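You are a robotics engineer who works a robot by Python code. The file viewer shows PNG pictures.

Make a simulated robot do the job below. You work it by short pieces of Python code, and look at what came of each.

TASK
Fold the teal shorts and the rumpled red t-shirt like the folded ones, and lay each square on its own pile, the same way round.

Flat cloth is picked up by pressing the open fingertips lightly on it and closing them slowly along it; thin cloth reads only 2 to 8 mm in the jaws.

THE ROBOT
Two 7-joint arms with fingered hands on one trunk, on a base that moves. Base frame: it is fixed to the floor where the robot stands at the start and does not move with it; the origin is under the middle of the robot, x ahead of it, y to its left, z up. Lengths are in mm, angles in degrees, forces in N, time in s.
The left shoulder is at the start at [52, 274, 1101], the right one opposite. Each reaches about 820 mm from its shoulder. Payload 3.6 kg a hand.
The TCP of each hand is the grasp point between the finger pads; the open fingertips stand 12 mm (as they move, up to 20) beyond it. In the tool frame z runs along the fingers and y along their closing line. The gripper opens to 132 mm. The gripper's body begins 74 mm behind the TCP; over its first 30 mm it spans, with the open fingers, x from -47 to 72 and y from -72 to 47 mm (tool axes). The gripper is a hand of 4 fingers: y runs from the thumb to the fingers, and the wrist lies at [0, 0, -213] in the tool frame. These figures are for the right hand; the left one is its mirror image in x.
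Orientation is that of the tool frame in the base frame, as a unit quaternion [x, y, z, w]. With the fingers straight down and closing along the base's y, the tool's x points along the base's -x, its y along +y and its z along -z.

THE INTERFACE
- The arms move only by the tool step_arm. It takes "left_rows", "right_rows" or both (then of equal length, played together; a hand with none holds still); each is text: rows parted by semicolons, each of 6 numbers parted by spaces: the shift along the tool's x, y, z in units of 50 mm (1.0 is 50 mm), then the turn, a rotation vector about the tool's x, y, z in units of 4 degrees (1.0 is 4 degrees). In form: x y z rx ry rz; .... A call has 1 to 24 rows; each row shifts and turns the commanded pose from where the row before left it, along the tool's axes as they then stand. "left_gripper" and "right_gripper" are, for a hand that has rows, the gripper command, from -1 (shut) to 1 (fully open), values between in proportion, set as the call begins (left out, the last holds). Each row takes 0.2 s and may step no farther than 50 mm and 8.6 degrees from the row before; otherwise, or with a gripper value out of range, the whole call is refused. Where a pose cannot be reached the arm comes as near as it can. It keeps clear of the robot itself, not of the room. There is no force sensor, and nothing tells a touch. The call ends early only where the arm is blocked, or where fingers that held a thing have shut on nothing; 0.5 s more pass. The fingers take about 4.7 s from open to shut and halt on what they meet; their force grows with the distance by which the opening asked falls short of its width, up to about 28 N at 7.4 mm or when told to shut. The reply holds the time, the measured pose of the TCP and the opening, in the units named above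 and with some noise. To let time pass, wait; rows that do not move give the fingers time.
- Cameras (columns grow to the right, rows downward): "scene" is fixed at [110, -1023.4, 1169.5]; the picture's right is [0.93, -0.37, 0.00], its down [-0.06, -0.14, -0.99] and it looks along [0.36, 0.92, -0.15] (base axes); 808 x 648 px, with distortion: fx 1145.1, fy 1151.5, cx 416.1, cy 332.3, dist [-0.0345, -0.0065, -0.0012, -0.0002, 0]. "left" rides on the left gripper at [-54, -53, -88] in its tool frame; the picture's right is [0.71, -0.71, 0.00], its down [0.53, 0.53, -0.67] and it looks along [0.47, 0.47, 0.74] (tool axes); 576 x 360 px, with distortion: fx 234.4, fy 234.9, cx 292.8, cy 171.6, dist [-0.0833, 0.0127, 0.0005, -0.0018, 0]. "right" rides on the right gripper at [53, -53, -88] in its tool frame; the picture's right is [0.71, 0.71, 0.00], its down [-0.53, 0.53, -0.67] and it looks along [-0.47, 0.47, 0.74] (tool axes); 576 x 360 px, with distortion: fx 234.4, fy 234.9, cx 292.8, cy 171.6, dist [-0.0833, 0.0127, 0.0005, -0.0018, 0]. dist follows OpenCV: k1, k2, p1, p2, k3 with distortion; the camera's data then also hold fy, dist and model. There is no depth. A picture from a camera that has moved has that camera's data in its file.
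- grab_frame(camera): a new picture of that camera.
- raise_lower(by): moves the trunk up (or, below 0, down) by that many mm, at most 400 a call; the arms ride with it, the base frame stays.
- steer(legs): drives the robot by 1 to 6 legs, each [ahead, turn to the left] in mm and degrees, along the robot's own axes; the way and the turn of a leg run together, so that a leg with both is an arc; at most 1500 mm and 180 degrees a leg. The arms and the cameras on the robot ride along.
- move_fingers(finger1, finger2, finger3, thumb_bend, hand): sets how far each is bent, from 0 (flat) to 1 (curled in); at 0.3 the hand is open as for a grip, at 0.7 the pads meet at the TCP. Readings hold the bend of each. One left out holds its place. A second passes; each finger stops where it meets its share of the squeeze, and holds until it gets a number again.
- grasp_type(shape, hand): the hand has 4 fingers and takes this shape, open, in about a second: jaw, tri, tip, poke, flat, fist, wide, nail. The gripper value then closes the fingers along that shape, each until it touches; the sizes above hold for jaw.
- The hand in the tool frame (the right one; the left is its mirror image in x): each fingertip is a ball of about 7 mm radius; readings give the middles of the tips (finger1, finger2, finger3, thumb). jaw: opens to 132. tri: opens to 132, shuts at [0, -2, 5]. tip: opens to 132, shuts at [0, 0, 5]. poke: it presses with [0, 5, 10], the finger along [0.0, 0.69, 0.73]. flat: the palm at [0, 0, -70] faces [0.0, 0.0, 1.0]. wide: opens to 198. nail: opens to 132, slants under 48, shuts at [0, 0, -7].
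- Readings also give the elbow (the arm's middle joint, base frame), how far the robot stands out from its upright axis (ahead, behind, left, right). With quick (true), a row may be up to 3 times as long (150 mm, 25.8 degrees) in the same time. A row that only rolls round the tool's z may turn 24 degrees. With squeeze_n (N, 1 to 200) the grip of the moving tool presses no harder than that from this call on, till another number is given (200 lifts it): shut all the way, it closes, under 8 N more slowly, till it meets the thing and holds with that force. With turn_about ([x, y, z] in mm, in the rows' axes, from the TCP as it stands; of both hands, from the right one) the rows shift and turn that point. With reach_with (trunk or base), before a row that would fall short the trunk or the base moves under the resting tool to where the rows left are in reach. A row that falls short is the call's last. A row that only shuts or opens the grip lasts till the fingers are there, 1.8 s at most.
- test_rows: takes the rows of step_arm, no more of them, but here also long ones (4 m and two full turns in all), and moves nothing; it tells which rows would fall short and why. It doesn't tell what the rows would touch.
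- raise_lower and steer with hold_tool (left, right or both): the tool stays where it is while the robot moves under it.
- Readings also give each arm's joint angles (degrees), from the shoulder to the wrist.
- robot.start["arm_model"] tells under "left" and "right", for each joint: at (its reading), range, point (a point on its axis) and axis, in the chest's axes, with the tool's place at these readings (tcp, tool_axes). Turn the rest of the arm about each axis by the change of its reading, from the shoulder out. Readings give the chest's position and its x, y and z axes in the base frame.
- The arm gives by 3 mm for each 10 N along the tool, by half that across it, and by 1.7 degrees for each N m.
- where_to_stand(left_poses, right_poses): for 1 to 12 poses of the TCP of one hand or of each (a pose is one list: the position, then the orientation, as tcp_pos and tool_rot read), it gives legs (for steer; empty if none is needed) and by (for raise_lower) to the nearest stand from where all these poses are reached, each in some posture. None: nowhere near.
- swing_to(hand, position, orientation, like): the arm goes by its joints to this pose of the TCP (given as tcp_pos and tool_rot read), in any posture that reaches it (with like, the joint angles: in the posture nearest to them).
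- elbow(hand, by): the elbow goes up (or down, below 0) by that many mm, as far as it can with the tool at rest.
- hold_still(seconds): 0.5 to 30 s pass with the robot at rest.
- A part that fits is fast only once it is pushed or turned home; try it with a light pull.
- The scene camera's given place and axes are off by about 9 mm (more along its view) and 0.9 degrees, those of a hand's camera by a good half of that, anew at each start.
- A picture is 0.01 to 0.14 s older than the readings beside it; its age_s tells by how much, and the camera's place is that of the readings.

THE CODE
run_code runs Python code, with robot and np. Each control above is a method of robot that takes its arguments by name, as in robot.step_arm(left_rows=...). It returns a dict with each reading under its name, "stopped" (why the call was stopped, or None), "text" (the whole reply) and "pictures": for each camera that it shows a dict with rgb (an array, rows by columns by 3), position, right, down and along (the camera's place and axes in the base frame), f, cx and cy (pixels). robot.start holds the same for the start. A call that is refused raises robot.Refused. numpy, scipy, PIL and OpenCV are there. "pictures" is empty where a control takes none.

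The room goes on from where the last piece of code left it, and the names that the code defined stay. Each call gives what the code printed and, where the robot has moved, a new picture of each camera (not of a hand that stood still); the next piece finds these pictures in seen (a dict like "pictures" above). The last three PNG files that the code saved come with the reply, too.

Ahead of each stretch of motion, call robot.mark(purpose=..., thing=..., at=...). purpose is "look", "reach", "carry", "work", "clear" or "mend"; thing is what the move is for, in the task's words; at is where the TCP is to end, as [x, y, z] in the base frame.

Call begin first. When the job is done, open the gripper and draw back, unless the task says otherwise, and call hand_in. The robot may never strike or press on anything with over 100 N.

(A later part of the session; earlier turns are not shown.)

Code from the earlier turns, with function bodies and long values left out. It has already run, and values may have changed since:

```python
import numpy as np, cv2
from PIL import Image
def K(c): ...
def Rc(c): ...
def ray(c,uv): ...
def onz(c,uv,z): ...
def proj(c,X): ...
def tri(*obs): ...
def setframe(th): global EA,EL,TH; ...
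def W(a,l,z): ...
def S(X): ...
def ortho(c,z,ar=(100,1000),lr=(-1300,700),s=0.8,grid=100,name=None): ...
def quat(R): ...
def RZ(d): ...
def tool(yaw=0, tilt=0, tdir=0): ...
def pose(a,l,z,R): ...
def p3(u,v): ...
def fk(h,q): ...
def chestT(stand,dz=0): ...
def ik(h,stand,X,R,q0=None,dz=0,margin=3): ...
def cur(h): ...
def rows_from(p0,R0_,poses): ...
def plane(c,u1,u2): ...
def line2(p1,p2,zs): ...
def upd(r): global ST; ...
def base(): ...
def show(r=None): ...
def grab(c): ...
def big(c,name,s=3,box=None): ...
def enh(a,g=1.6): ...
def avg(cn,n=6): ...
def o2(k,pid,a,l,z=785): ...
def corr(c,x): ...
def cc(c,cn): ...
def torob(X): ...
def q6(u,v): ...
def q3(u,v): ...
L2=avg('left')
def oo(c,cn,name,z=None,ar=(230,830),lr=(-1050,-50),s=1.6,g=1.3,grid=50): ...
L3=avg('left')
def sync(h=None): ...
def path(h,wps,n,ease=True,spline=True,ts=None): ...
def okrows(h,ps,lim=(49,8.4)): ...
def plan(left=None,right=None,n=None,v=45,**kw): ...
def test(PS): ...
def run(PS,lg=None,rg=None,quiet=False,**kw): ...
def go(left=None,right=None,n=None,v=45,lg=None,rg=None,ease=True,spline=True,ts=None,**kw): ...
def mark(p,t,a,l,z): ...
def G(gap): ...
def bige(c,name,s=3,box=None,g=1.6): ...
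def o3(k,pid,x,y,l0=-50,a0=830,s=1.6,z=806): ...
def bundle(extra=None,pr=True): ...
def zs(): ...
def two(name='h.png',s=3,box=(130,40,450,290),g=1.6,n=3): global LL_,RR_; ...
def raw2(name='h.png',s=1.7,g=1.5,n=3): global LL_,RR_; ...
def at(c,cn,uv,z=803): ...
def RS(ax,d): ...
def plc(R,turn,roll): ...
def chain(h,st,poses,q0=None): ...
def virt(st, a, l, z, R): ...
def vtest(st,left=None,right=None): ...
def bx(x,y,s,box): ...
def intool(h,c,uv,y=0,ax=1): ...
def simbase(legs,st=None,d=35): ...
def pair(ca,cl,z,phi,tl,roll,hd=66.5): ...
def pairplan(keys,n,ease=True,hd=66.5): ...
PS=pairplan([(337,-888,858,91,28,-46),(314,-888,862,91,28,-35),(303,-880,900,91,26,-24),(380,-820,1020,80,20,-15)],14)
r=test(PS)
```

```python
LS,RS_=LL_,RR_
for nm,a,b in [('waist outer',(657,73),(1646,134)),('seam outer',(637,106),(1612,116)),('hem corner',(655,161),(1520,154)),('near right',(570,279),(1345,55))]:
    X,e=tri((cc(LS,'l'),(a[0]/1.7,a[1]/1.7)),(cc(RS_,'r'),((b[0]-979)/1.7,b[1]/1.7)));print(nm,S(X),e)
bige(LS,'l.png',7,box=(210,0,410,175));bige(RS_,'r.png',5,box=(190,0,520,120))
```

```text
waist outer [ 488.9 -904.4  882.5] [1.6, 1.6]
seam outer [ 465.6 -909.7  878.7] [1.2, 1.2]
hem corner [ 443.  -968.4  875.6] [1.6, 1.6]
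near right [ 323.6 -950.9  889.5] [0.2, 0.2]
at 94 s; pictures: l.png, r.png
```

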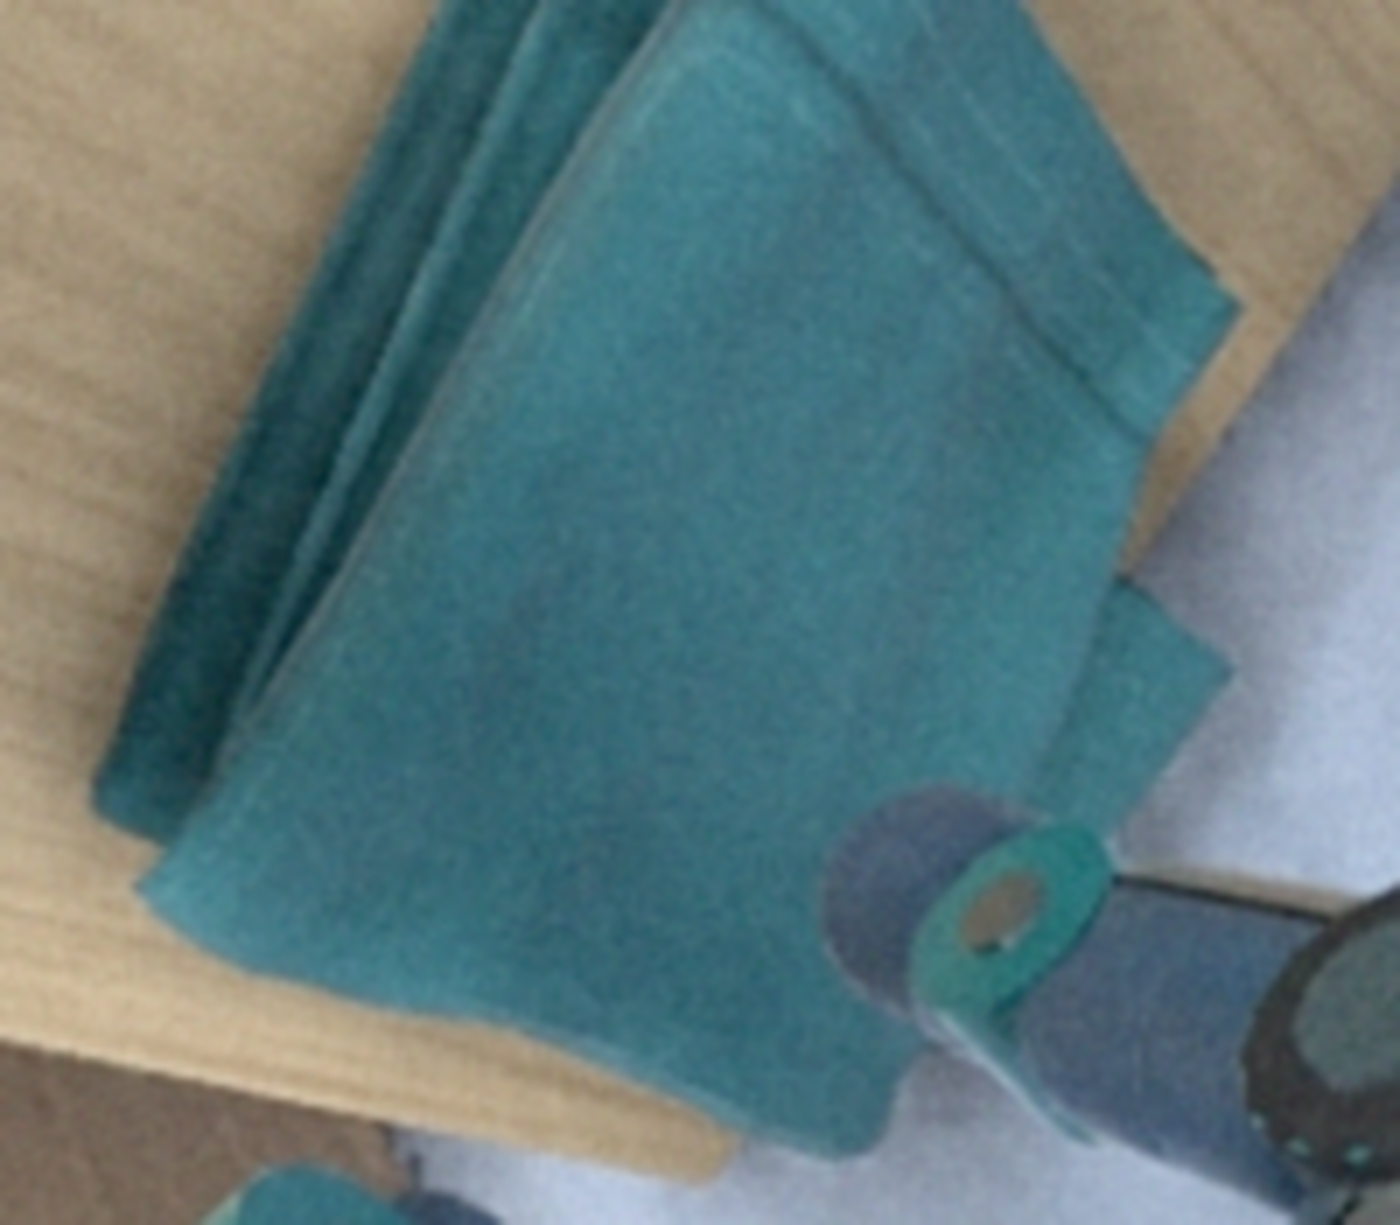

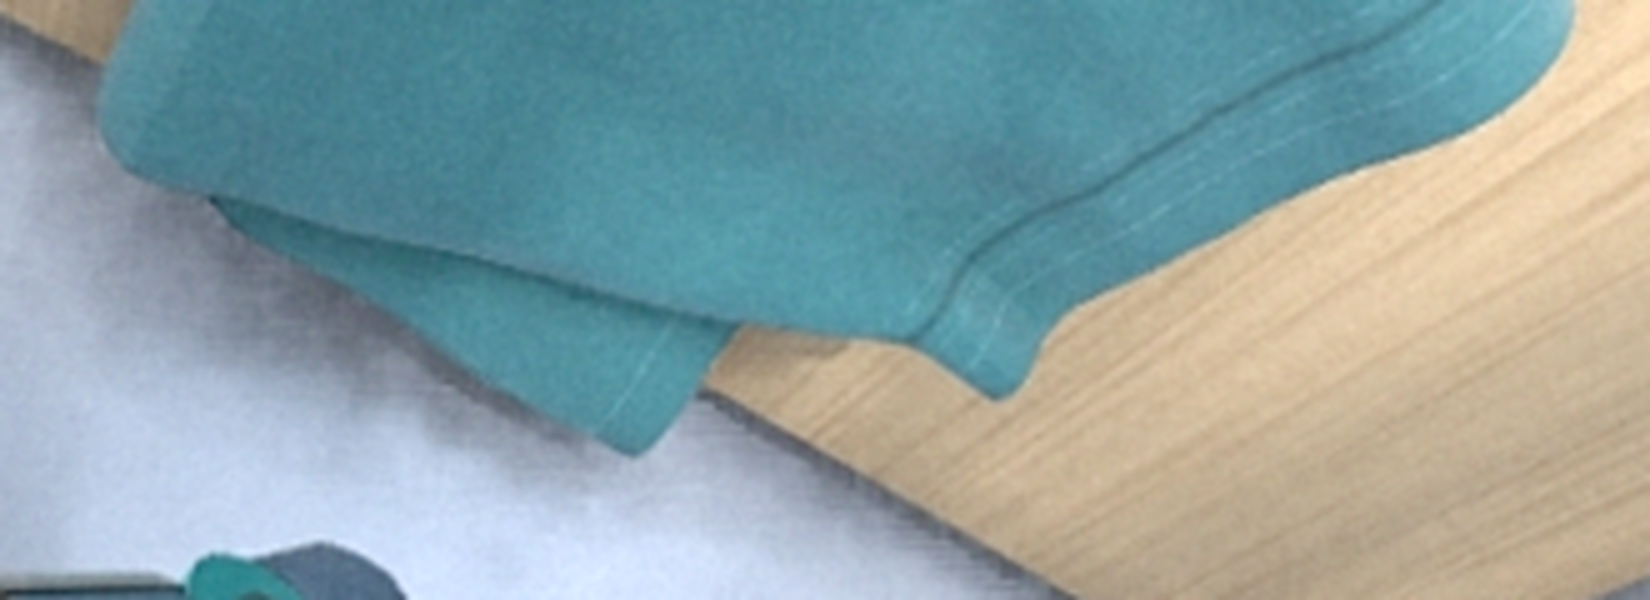

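```python
mark('clear','teal shorts',215,-740,940)
PS=plan(left=[(560,-620,1040,tool(45,0))],right=[(300,-830,1000,tool(-98,12,-60)),(215,-745,935,tool(-95,5,-30))],n=10);r=test(PS)
if 'every row' in r['text']:
    run(PS,lg=G(50),rg=G(50),quiet=True);show();raw2();bige(RR_,'r.png',6,box=(150,60,430,280))
```

```text
10 every row is in reach
left fingertips at the last pose, as now bent (base frame): [[837.0, -27.0, 1079.0], [817.0, -11.0, 1035.0], [838.0, -55.0, 1035.0], [865.0, -9.0, 1035.0]]
right fingertips at the last pose, as now bent (base frame): [[702.0, -362.0, 975.0], [716.0, -328.0, 933.0], [724.0, -381.0, 931.0], [679.0, -361.0, 929.0]]
t 96.7 stopped None base [  28.8 -318.7  -50.7] chest [269.9, -194.4, 1074.2]
left [ 560.6 -620.  1040. ] z [0.0, 0.0, -1.0] y [-0.7, 0.71, 0.0] gap 49.8 bend [0.09, 0.55, 0.06, 0.55] q [101.1, 46.1, -68.9, 63.6, -80.8, 104.7, 46.3] elb [ 537.9 -341.3 1178. ]
right [ 215.3 -745.4  935.7] z [0.07, -0.05, -1.0] y [0.99, -0.09, 0.08] gap 50.4 bend [0.06, 0.55, 0.06, 0.55] q [116.6, 51.0, -102.5, 107.3, 109.9, -65.9, 26.4] elb [ -66.8 -802.  1242. ]
at 97 s; pictures: scene, right, left, h.png, r.png
```

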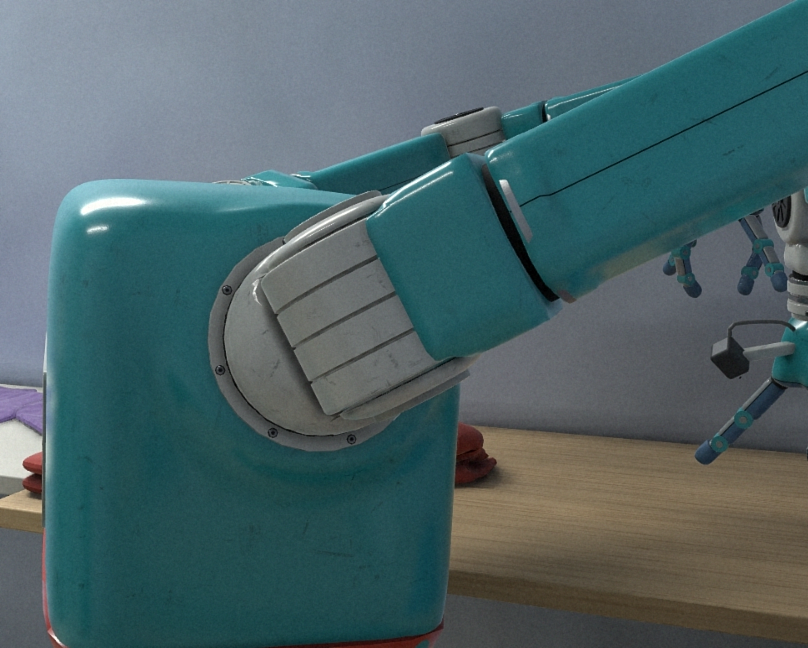

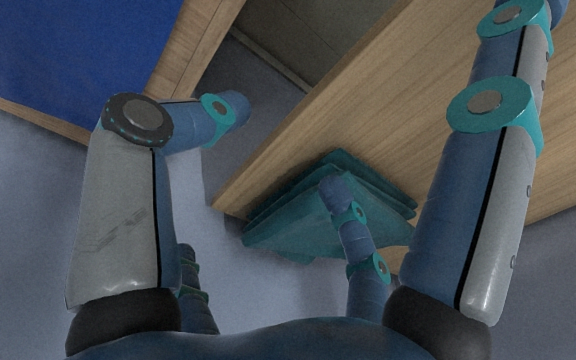

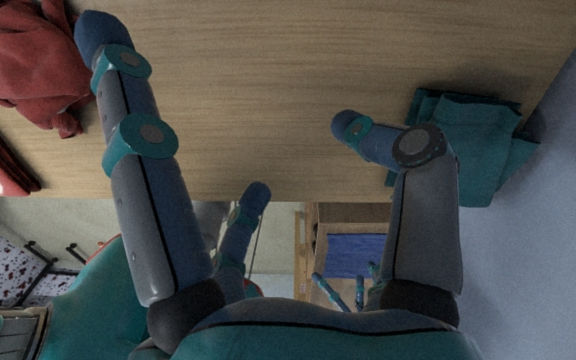

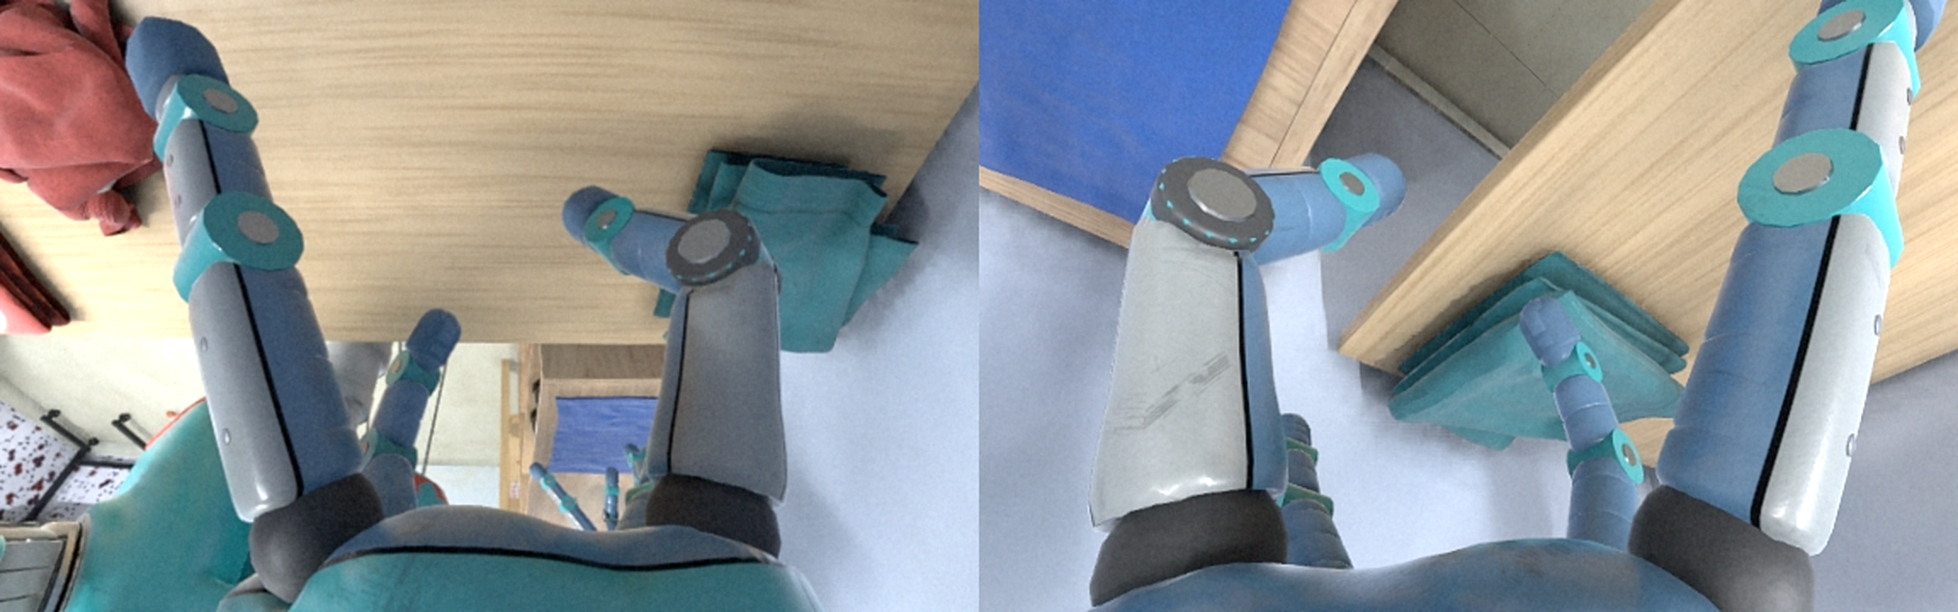

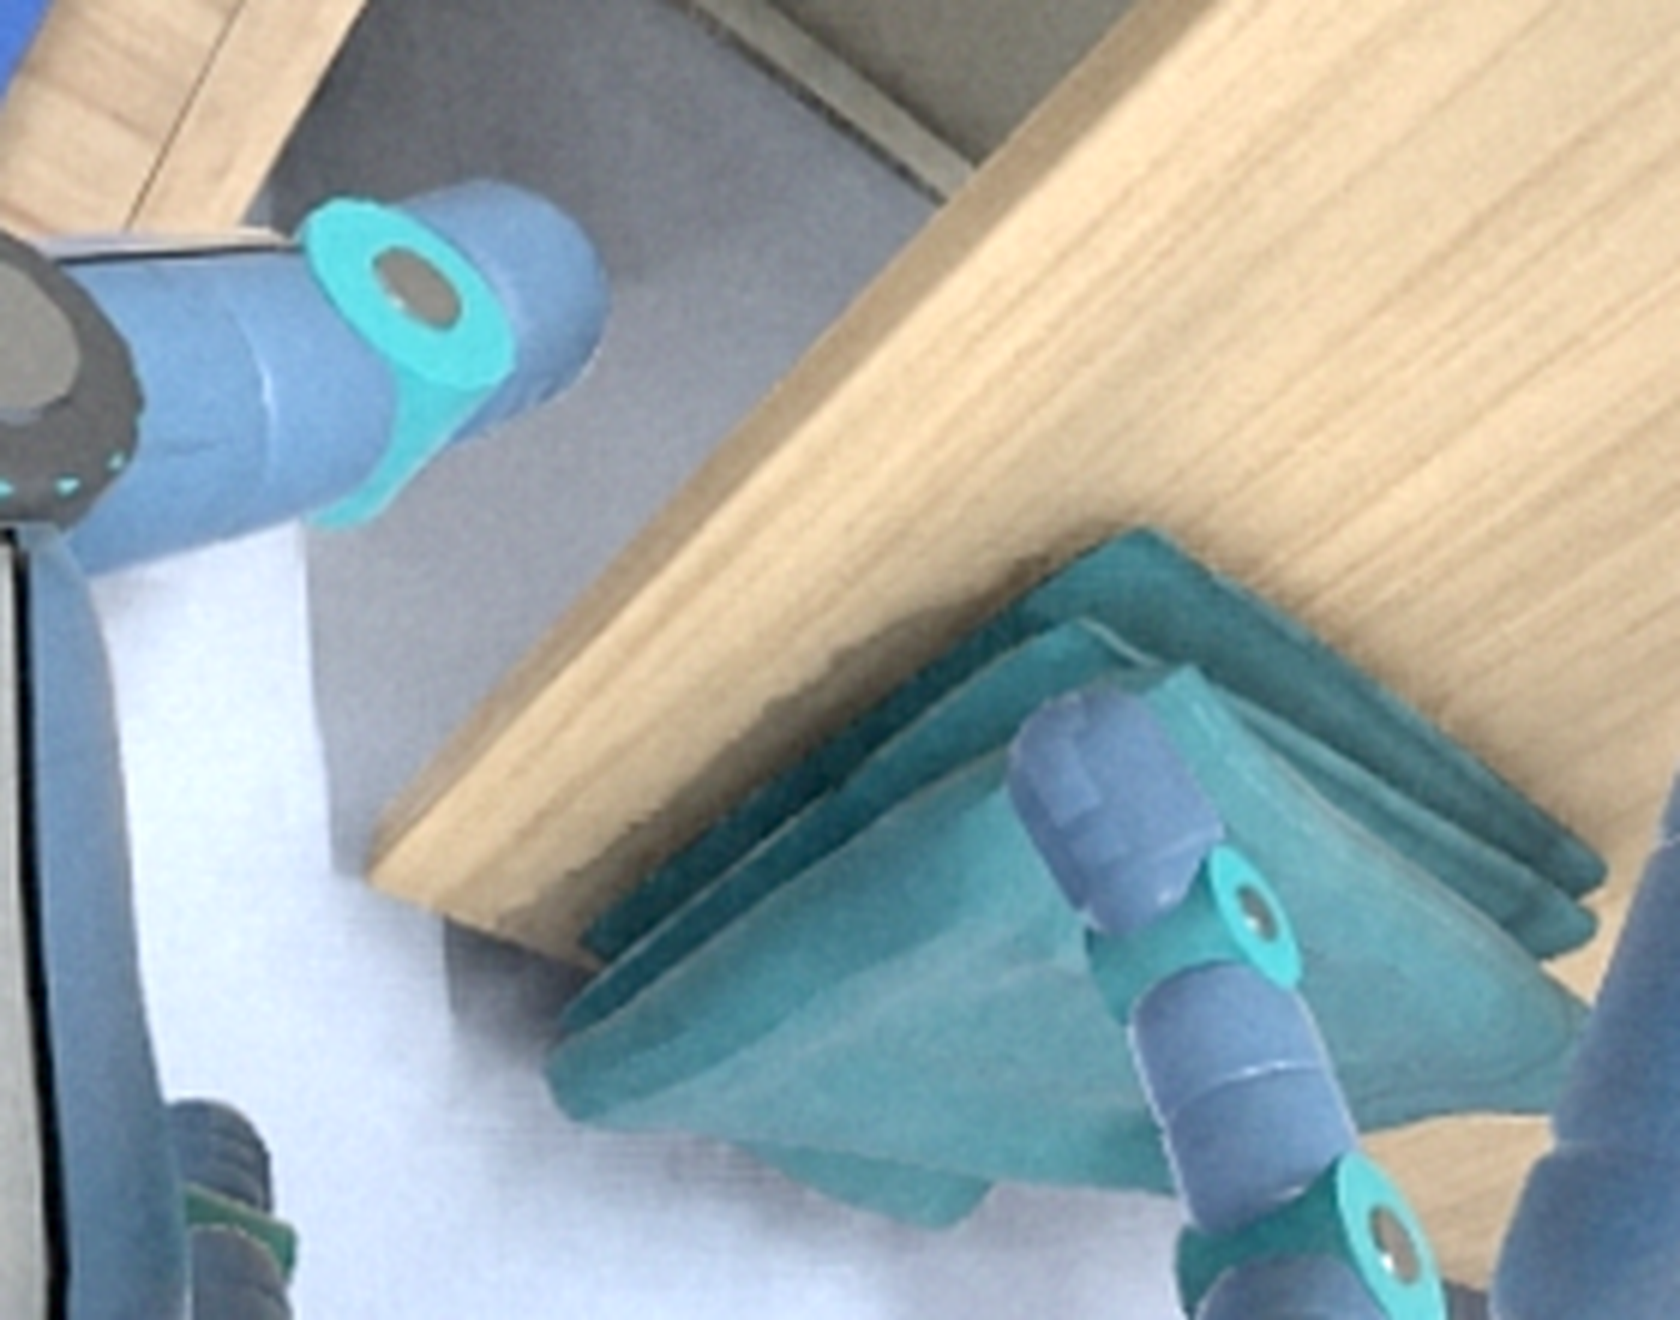

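```python
legs=[[0,36],[40,15]];print(simbase(legs))
mark('reach','red t-shirt',540,-240,1040)
r=upd(robot.steer(legs=legs));sync();show();raw2()
bige(LL_,'l.png',3)
```

```text
((56, -351, np.float64(0.3)), 'rack', 39, 'shelf', 52)
t 100.3 stopped None base [  72.6 -365.7    0.8] chest [329.7, -185.7, 1074.1]
left [ 638.8 -142.1 1040.4] z [-0.0, 0.0, -1.0] y [-0.99, -0.11, 0.0] gap 49.8 bend [0.09, 0.55, 0.06, 0.55] q [101.0, 46.3, -68.8, 63.7, -80.8, 104.7, 46.3] elb [ 406.8   14.2 1178. ]
right [ 521.2 -489.5  935.7] z [0.08, 0.03, -1.0] y [0.69, 0.72, 0.08] gap 50.4 bend [0.06, 0.55, 0.06, 0.55] q [116.3, 50.9, -102.2, 107.1, 110.1, -65.9, 26.2] elb [ 388.2 -747.2 1241. ]
at 100 s; pictures: scene, right, left, h.png, l.png
```

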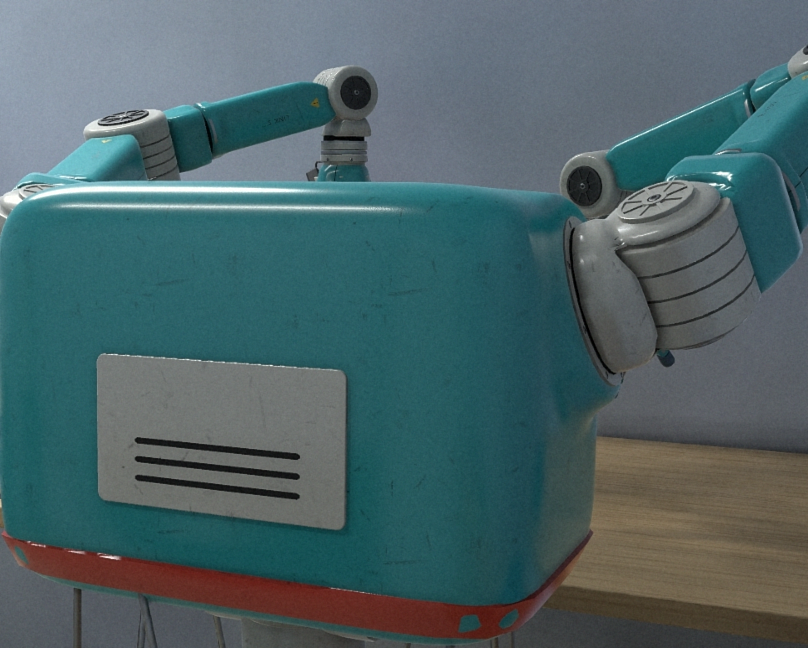

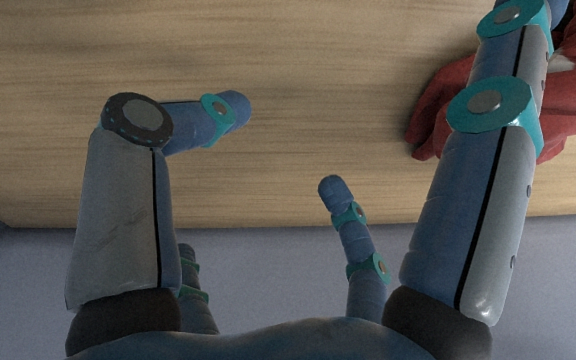

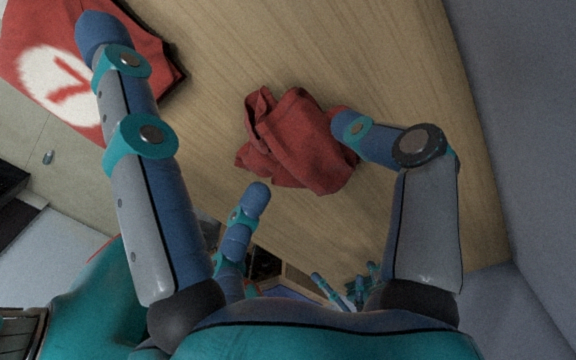

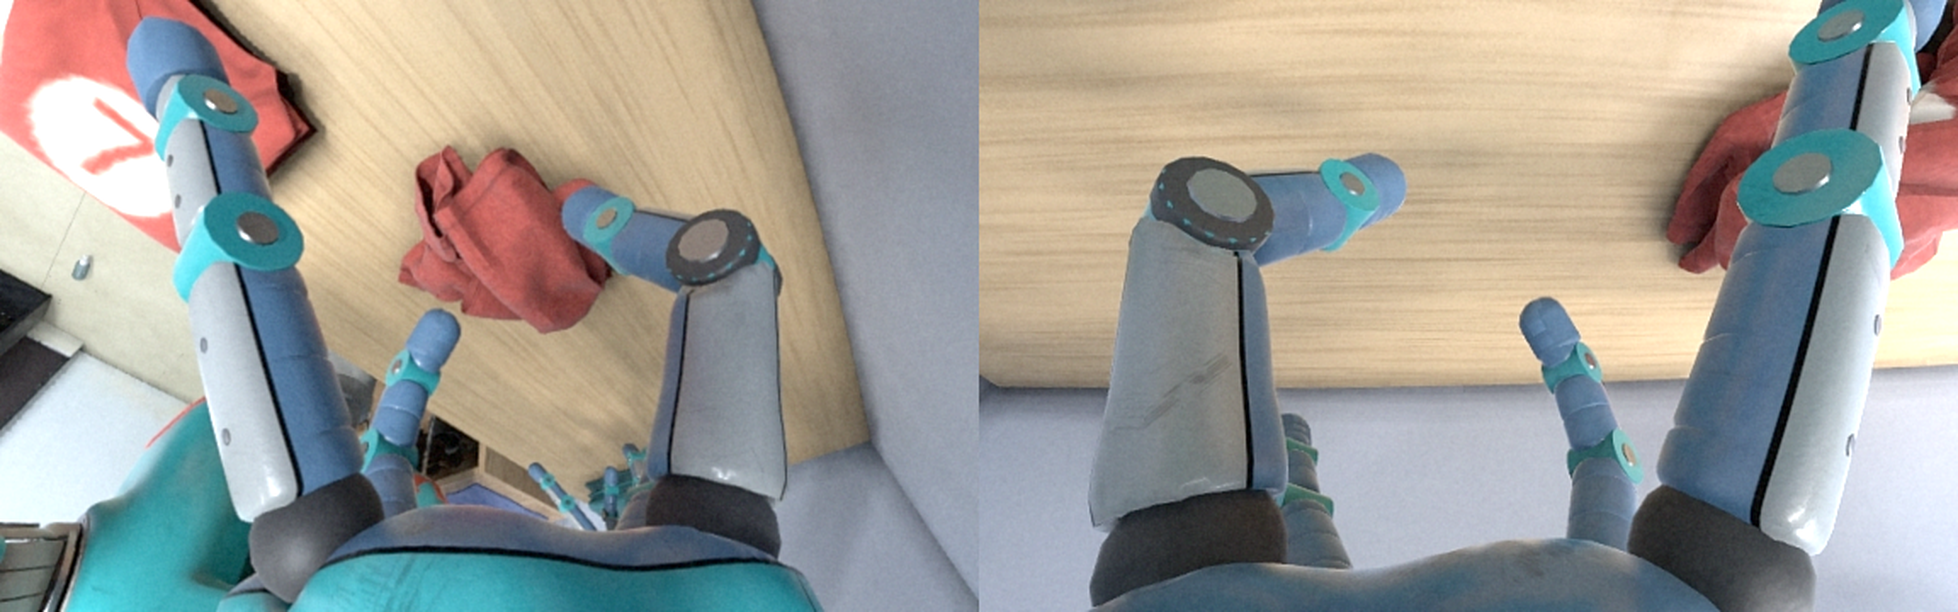

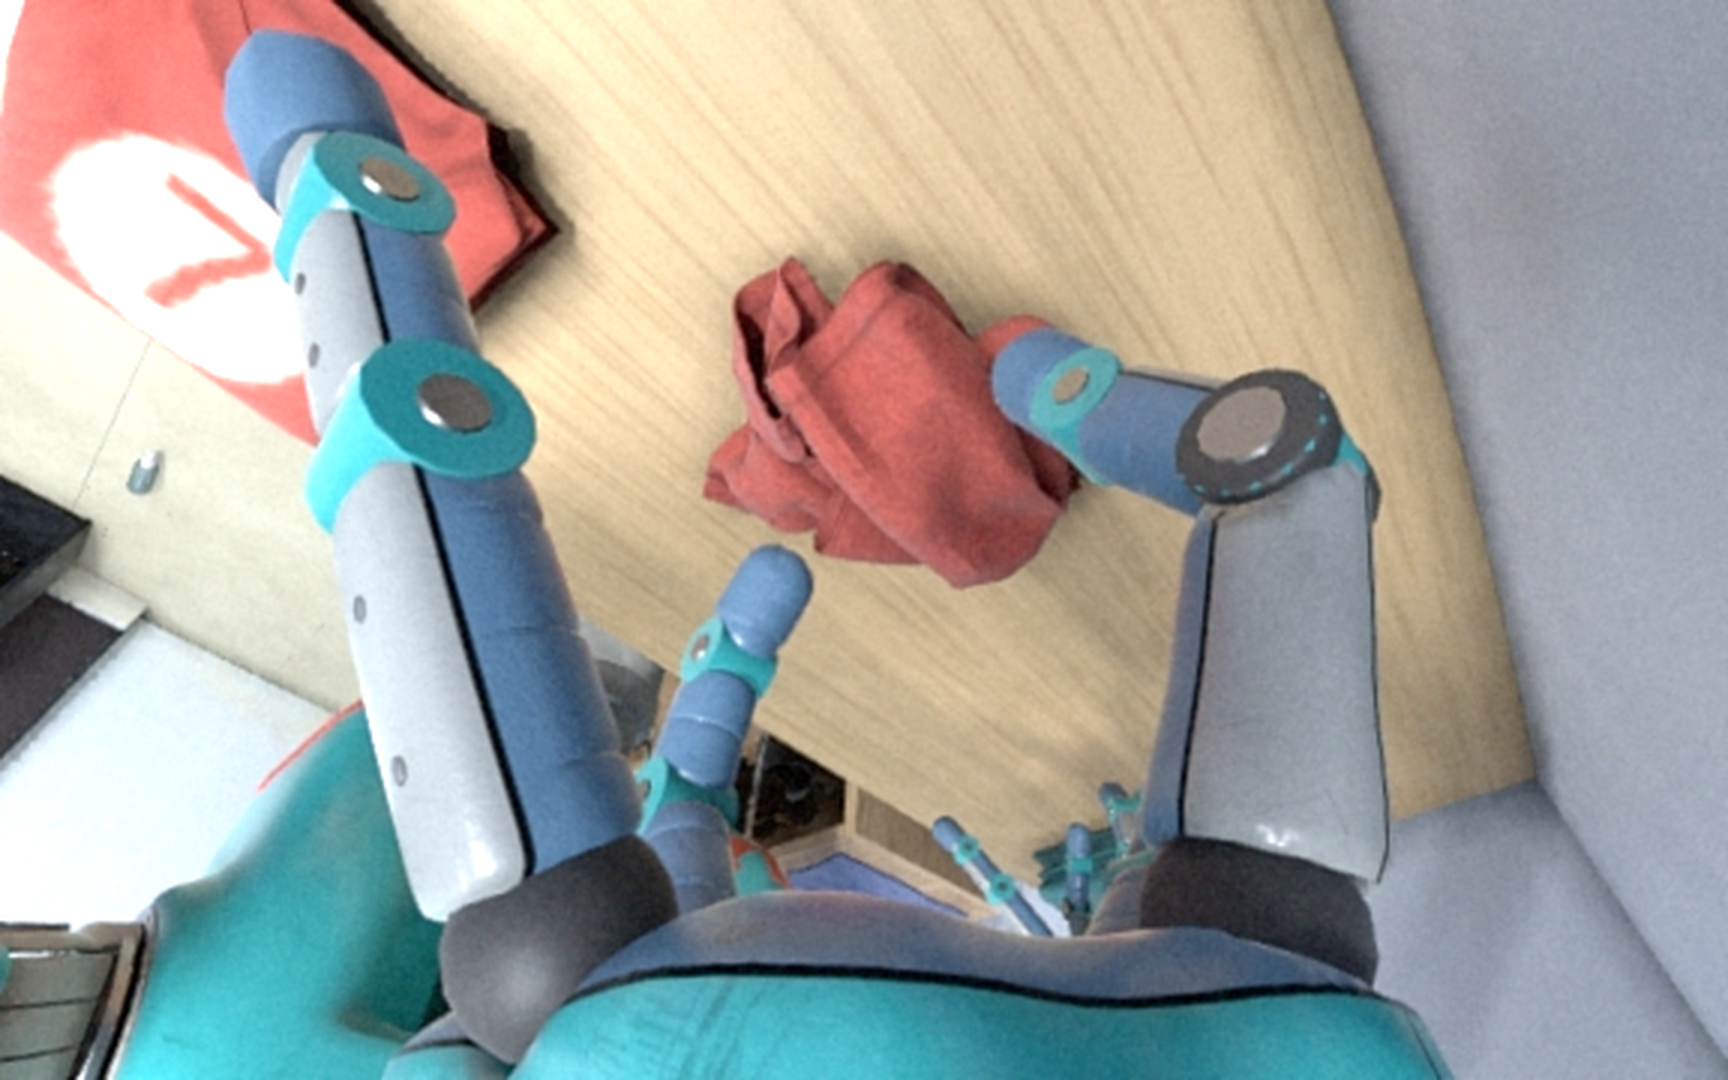

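```python
LH=avg('left',8)
def lum(a,lo=1,hi=99.5):
    g=a[...,0].astype(float);l,h=np.percentile(g,[lo,hi]);return np.clip((g-l)/(h-l)*255,0,255).astype(np.uint8)
bige(LH,'a.png',9,box=(225,75,370,205),g=1.5)
bige(L3,'b.png',9,box=(235,0,365,125),g=1.9)
bige(L2,'c.png',9,box=(205,40,335,175),g=1.9)
```

```text
at 100 s; pictures: a.png, b.png, c.png
```

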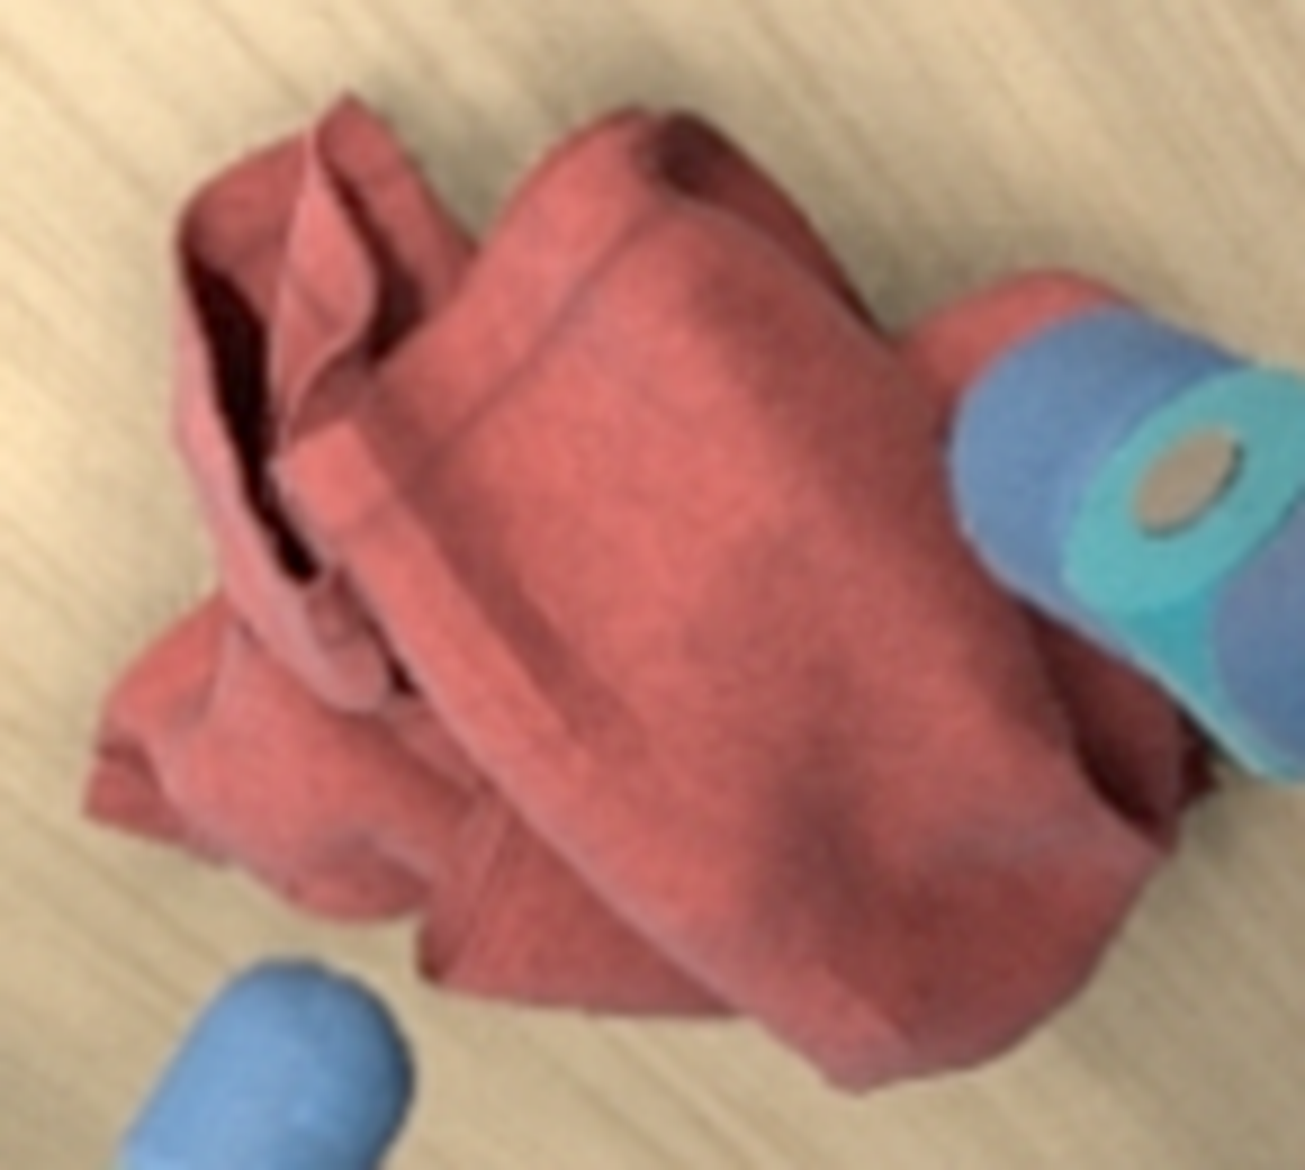

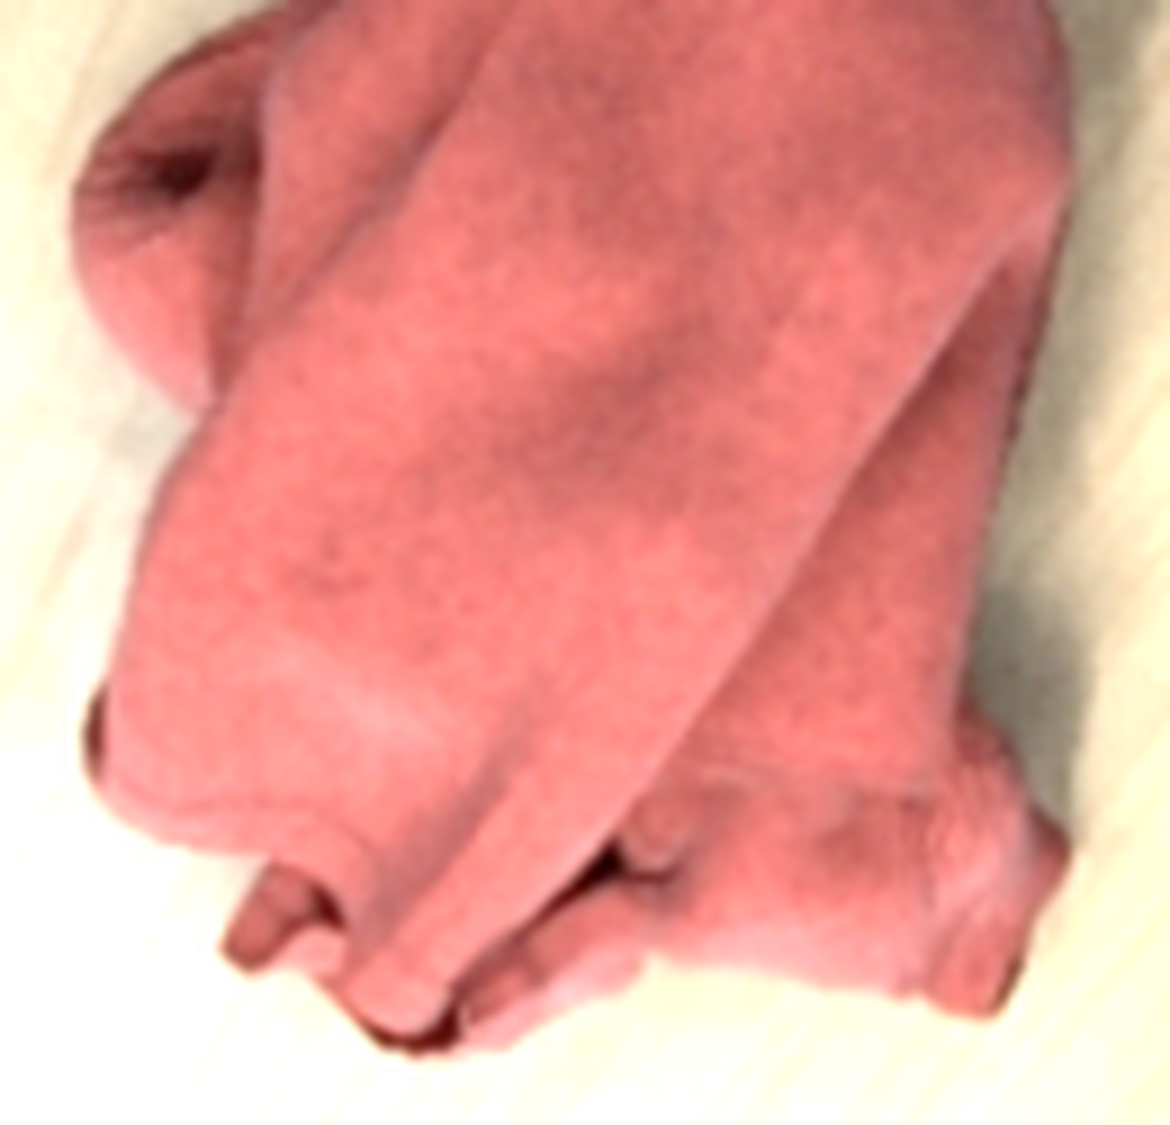

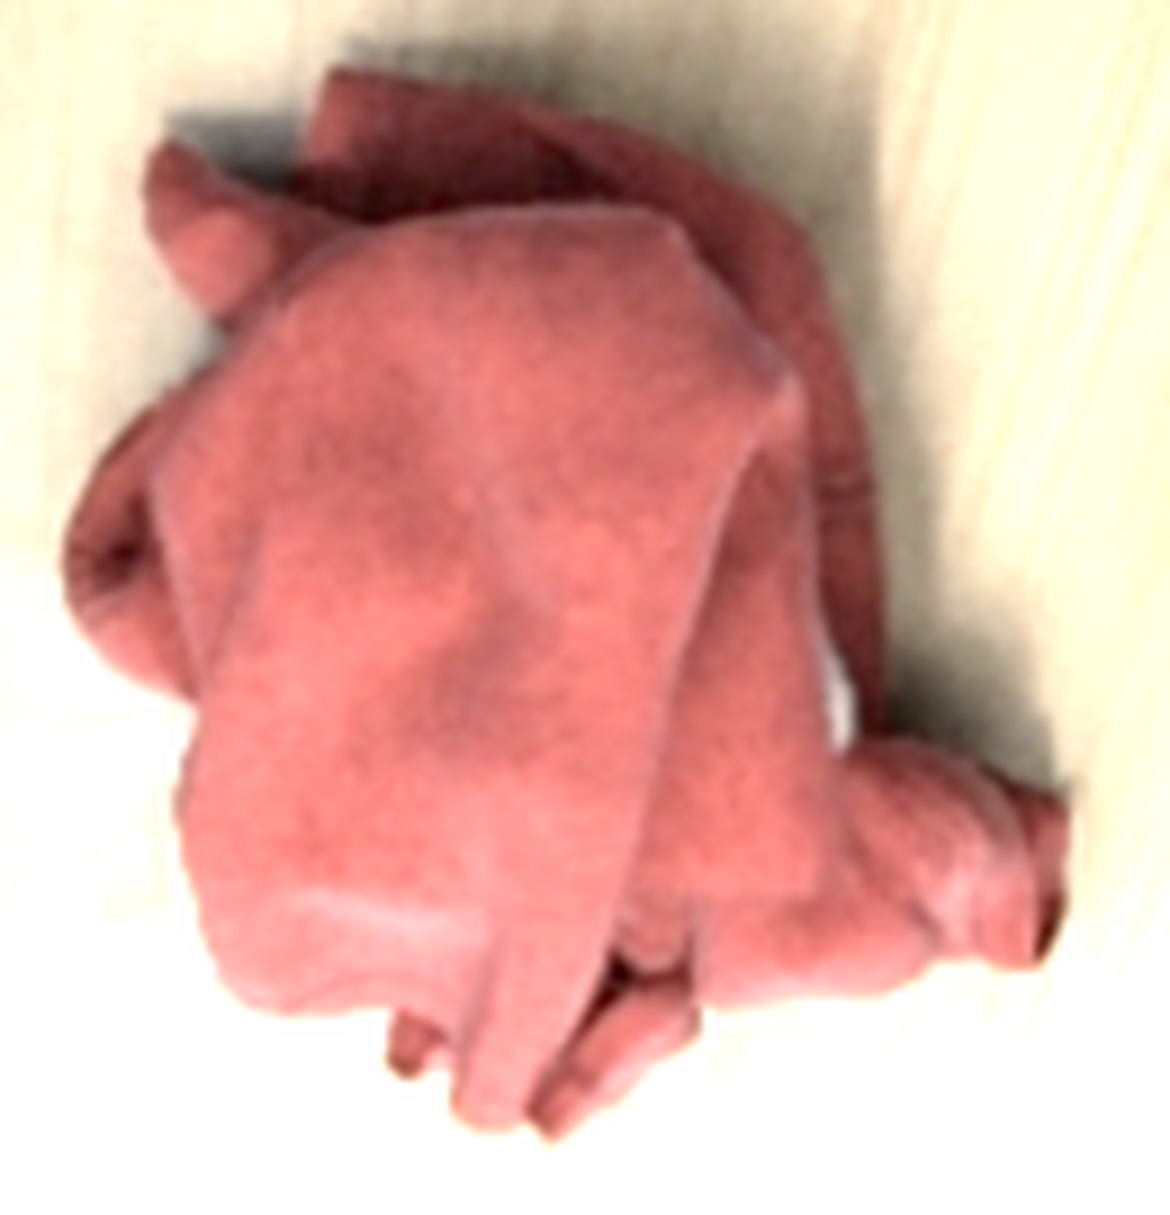

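```python
mark('reach','red t-shirt',590,-190,900)
PS=plan(left=[(600,-150,935,tool(90,0))],right=[(420,-310,940,tool(0,5,60))],n=8);r=test(PS)
if 'every row' in r['text']:
    run(PS,lg=G(100),rg=G(100),quiet=True);show()
    LH2=avg('left',6);RH2=avg('right',6)
    bige(LH2,'l.png',4.5,box=(130,10,470,290),g=1.4);bige(RH2,'r.png',4.5,box=(130,10,470,290),g=1.4)
```

```text
8 every row is in reach
left fingertips at the last pose, as now bent (base frame): [[451.0, 401.0, 941.0], [496.0, 315.0, 930.0], [588.0, 273.0, 944.0], [539.0, 361.0, 930.0]]
right fingertips at the last pose, as now bent (base frame): [[448.0, 27.0, 943.0], [489.0, 120.0, 937.0], [578.0, 167.0, 954.0], [536.0, 76.0, 932.0]]
t 102.5 stopped None base [  72.5 -365.7    0.7] chest [329.5, -186.6, 1074.0]
left [ 599.9 -149.9  934.8] z [-0.0, -0.0, -1.0] y [-1.0, 0.0, 0.0] gap 99.3 bend [0.09, 0.4, 0.06, 0.4] q [89.3, 51.7, -70.0, 85.0, -84.1, 93.9, 51.5] elb [ 397.3   57.  1127. ]
right [ 420.1 -311.2  939.7] z [0.04, 0.07, -1.0] y [0.0, 1.0, 0.07] gap 99.3 bend [0.06, 0.4, 0.06, 0.4] q [119.6, 24.6, -90.2, 101.2, 111.6, -67.2, 6.6] elb [ 409.  -603.8 1235.9]
at 103 s; pictures: scene, right, left, l.png, r.png
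```

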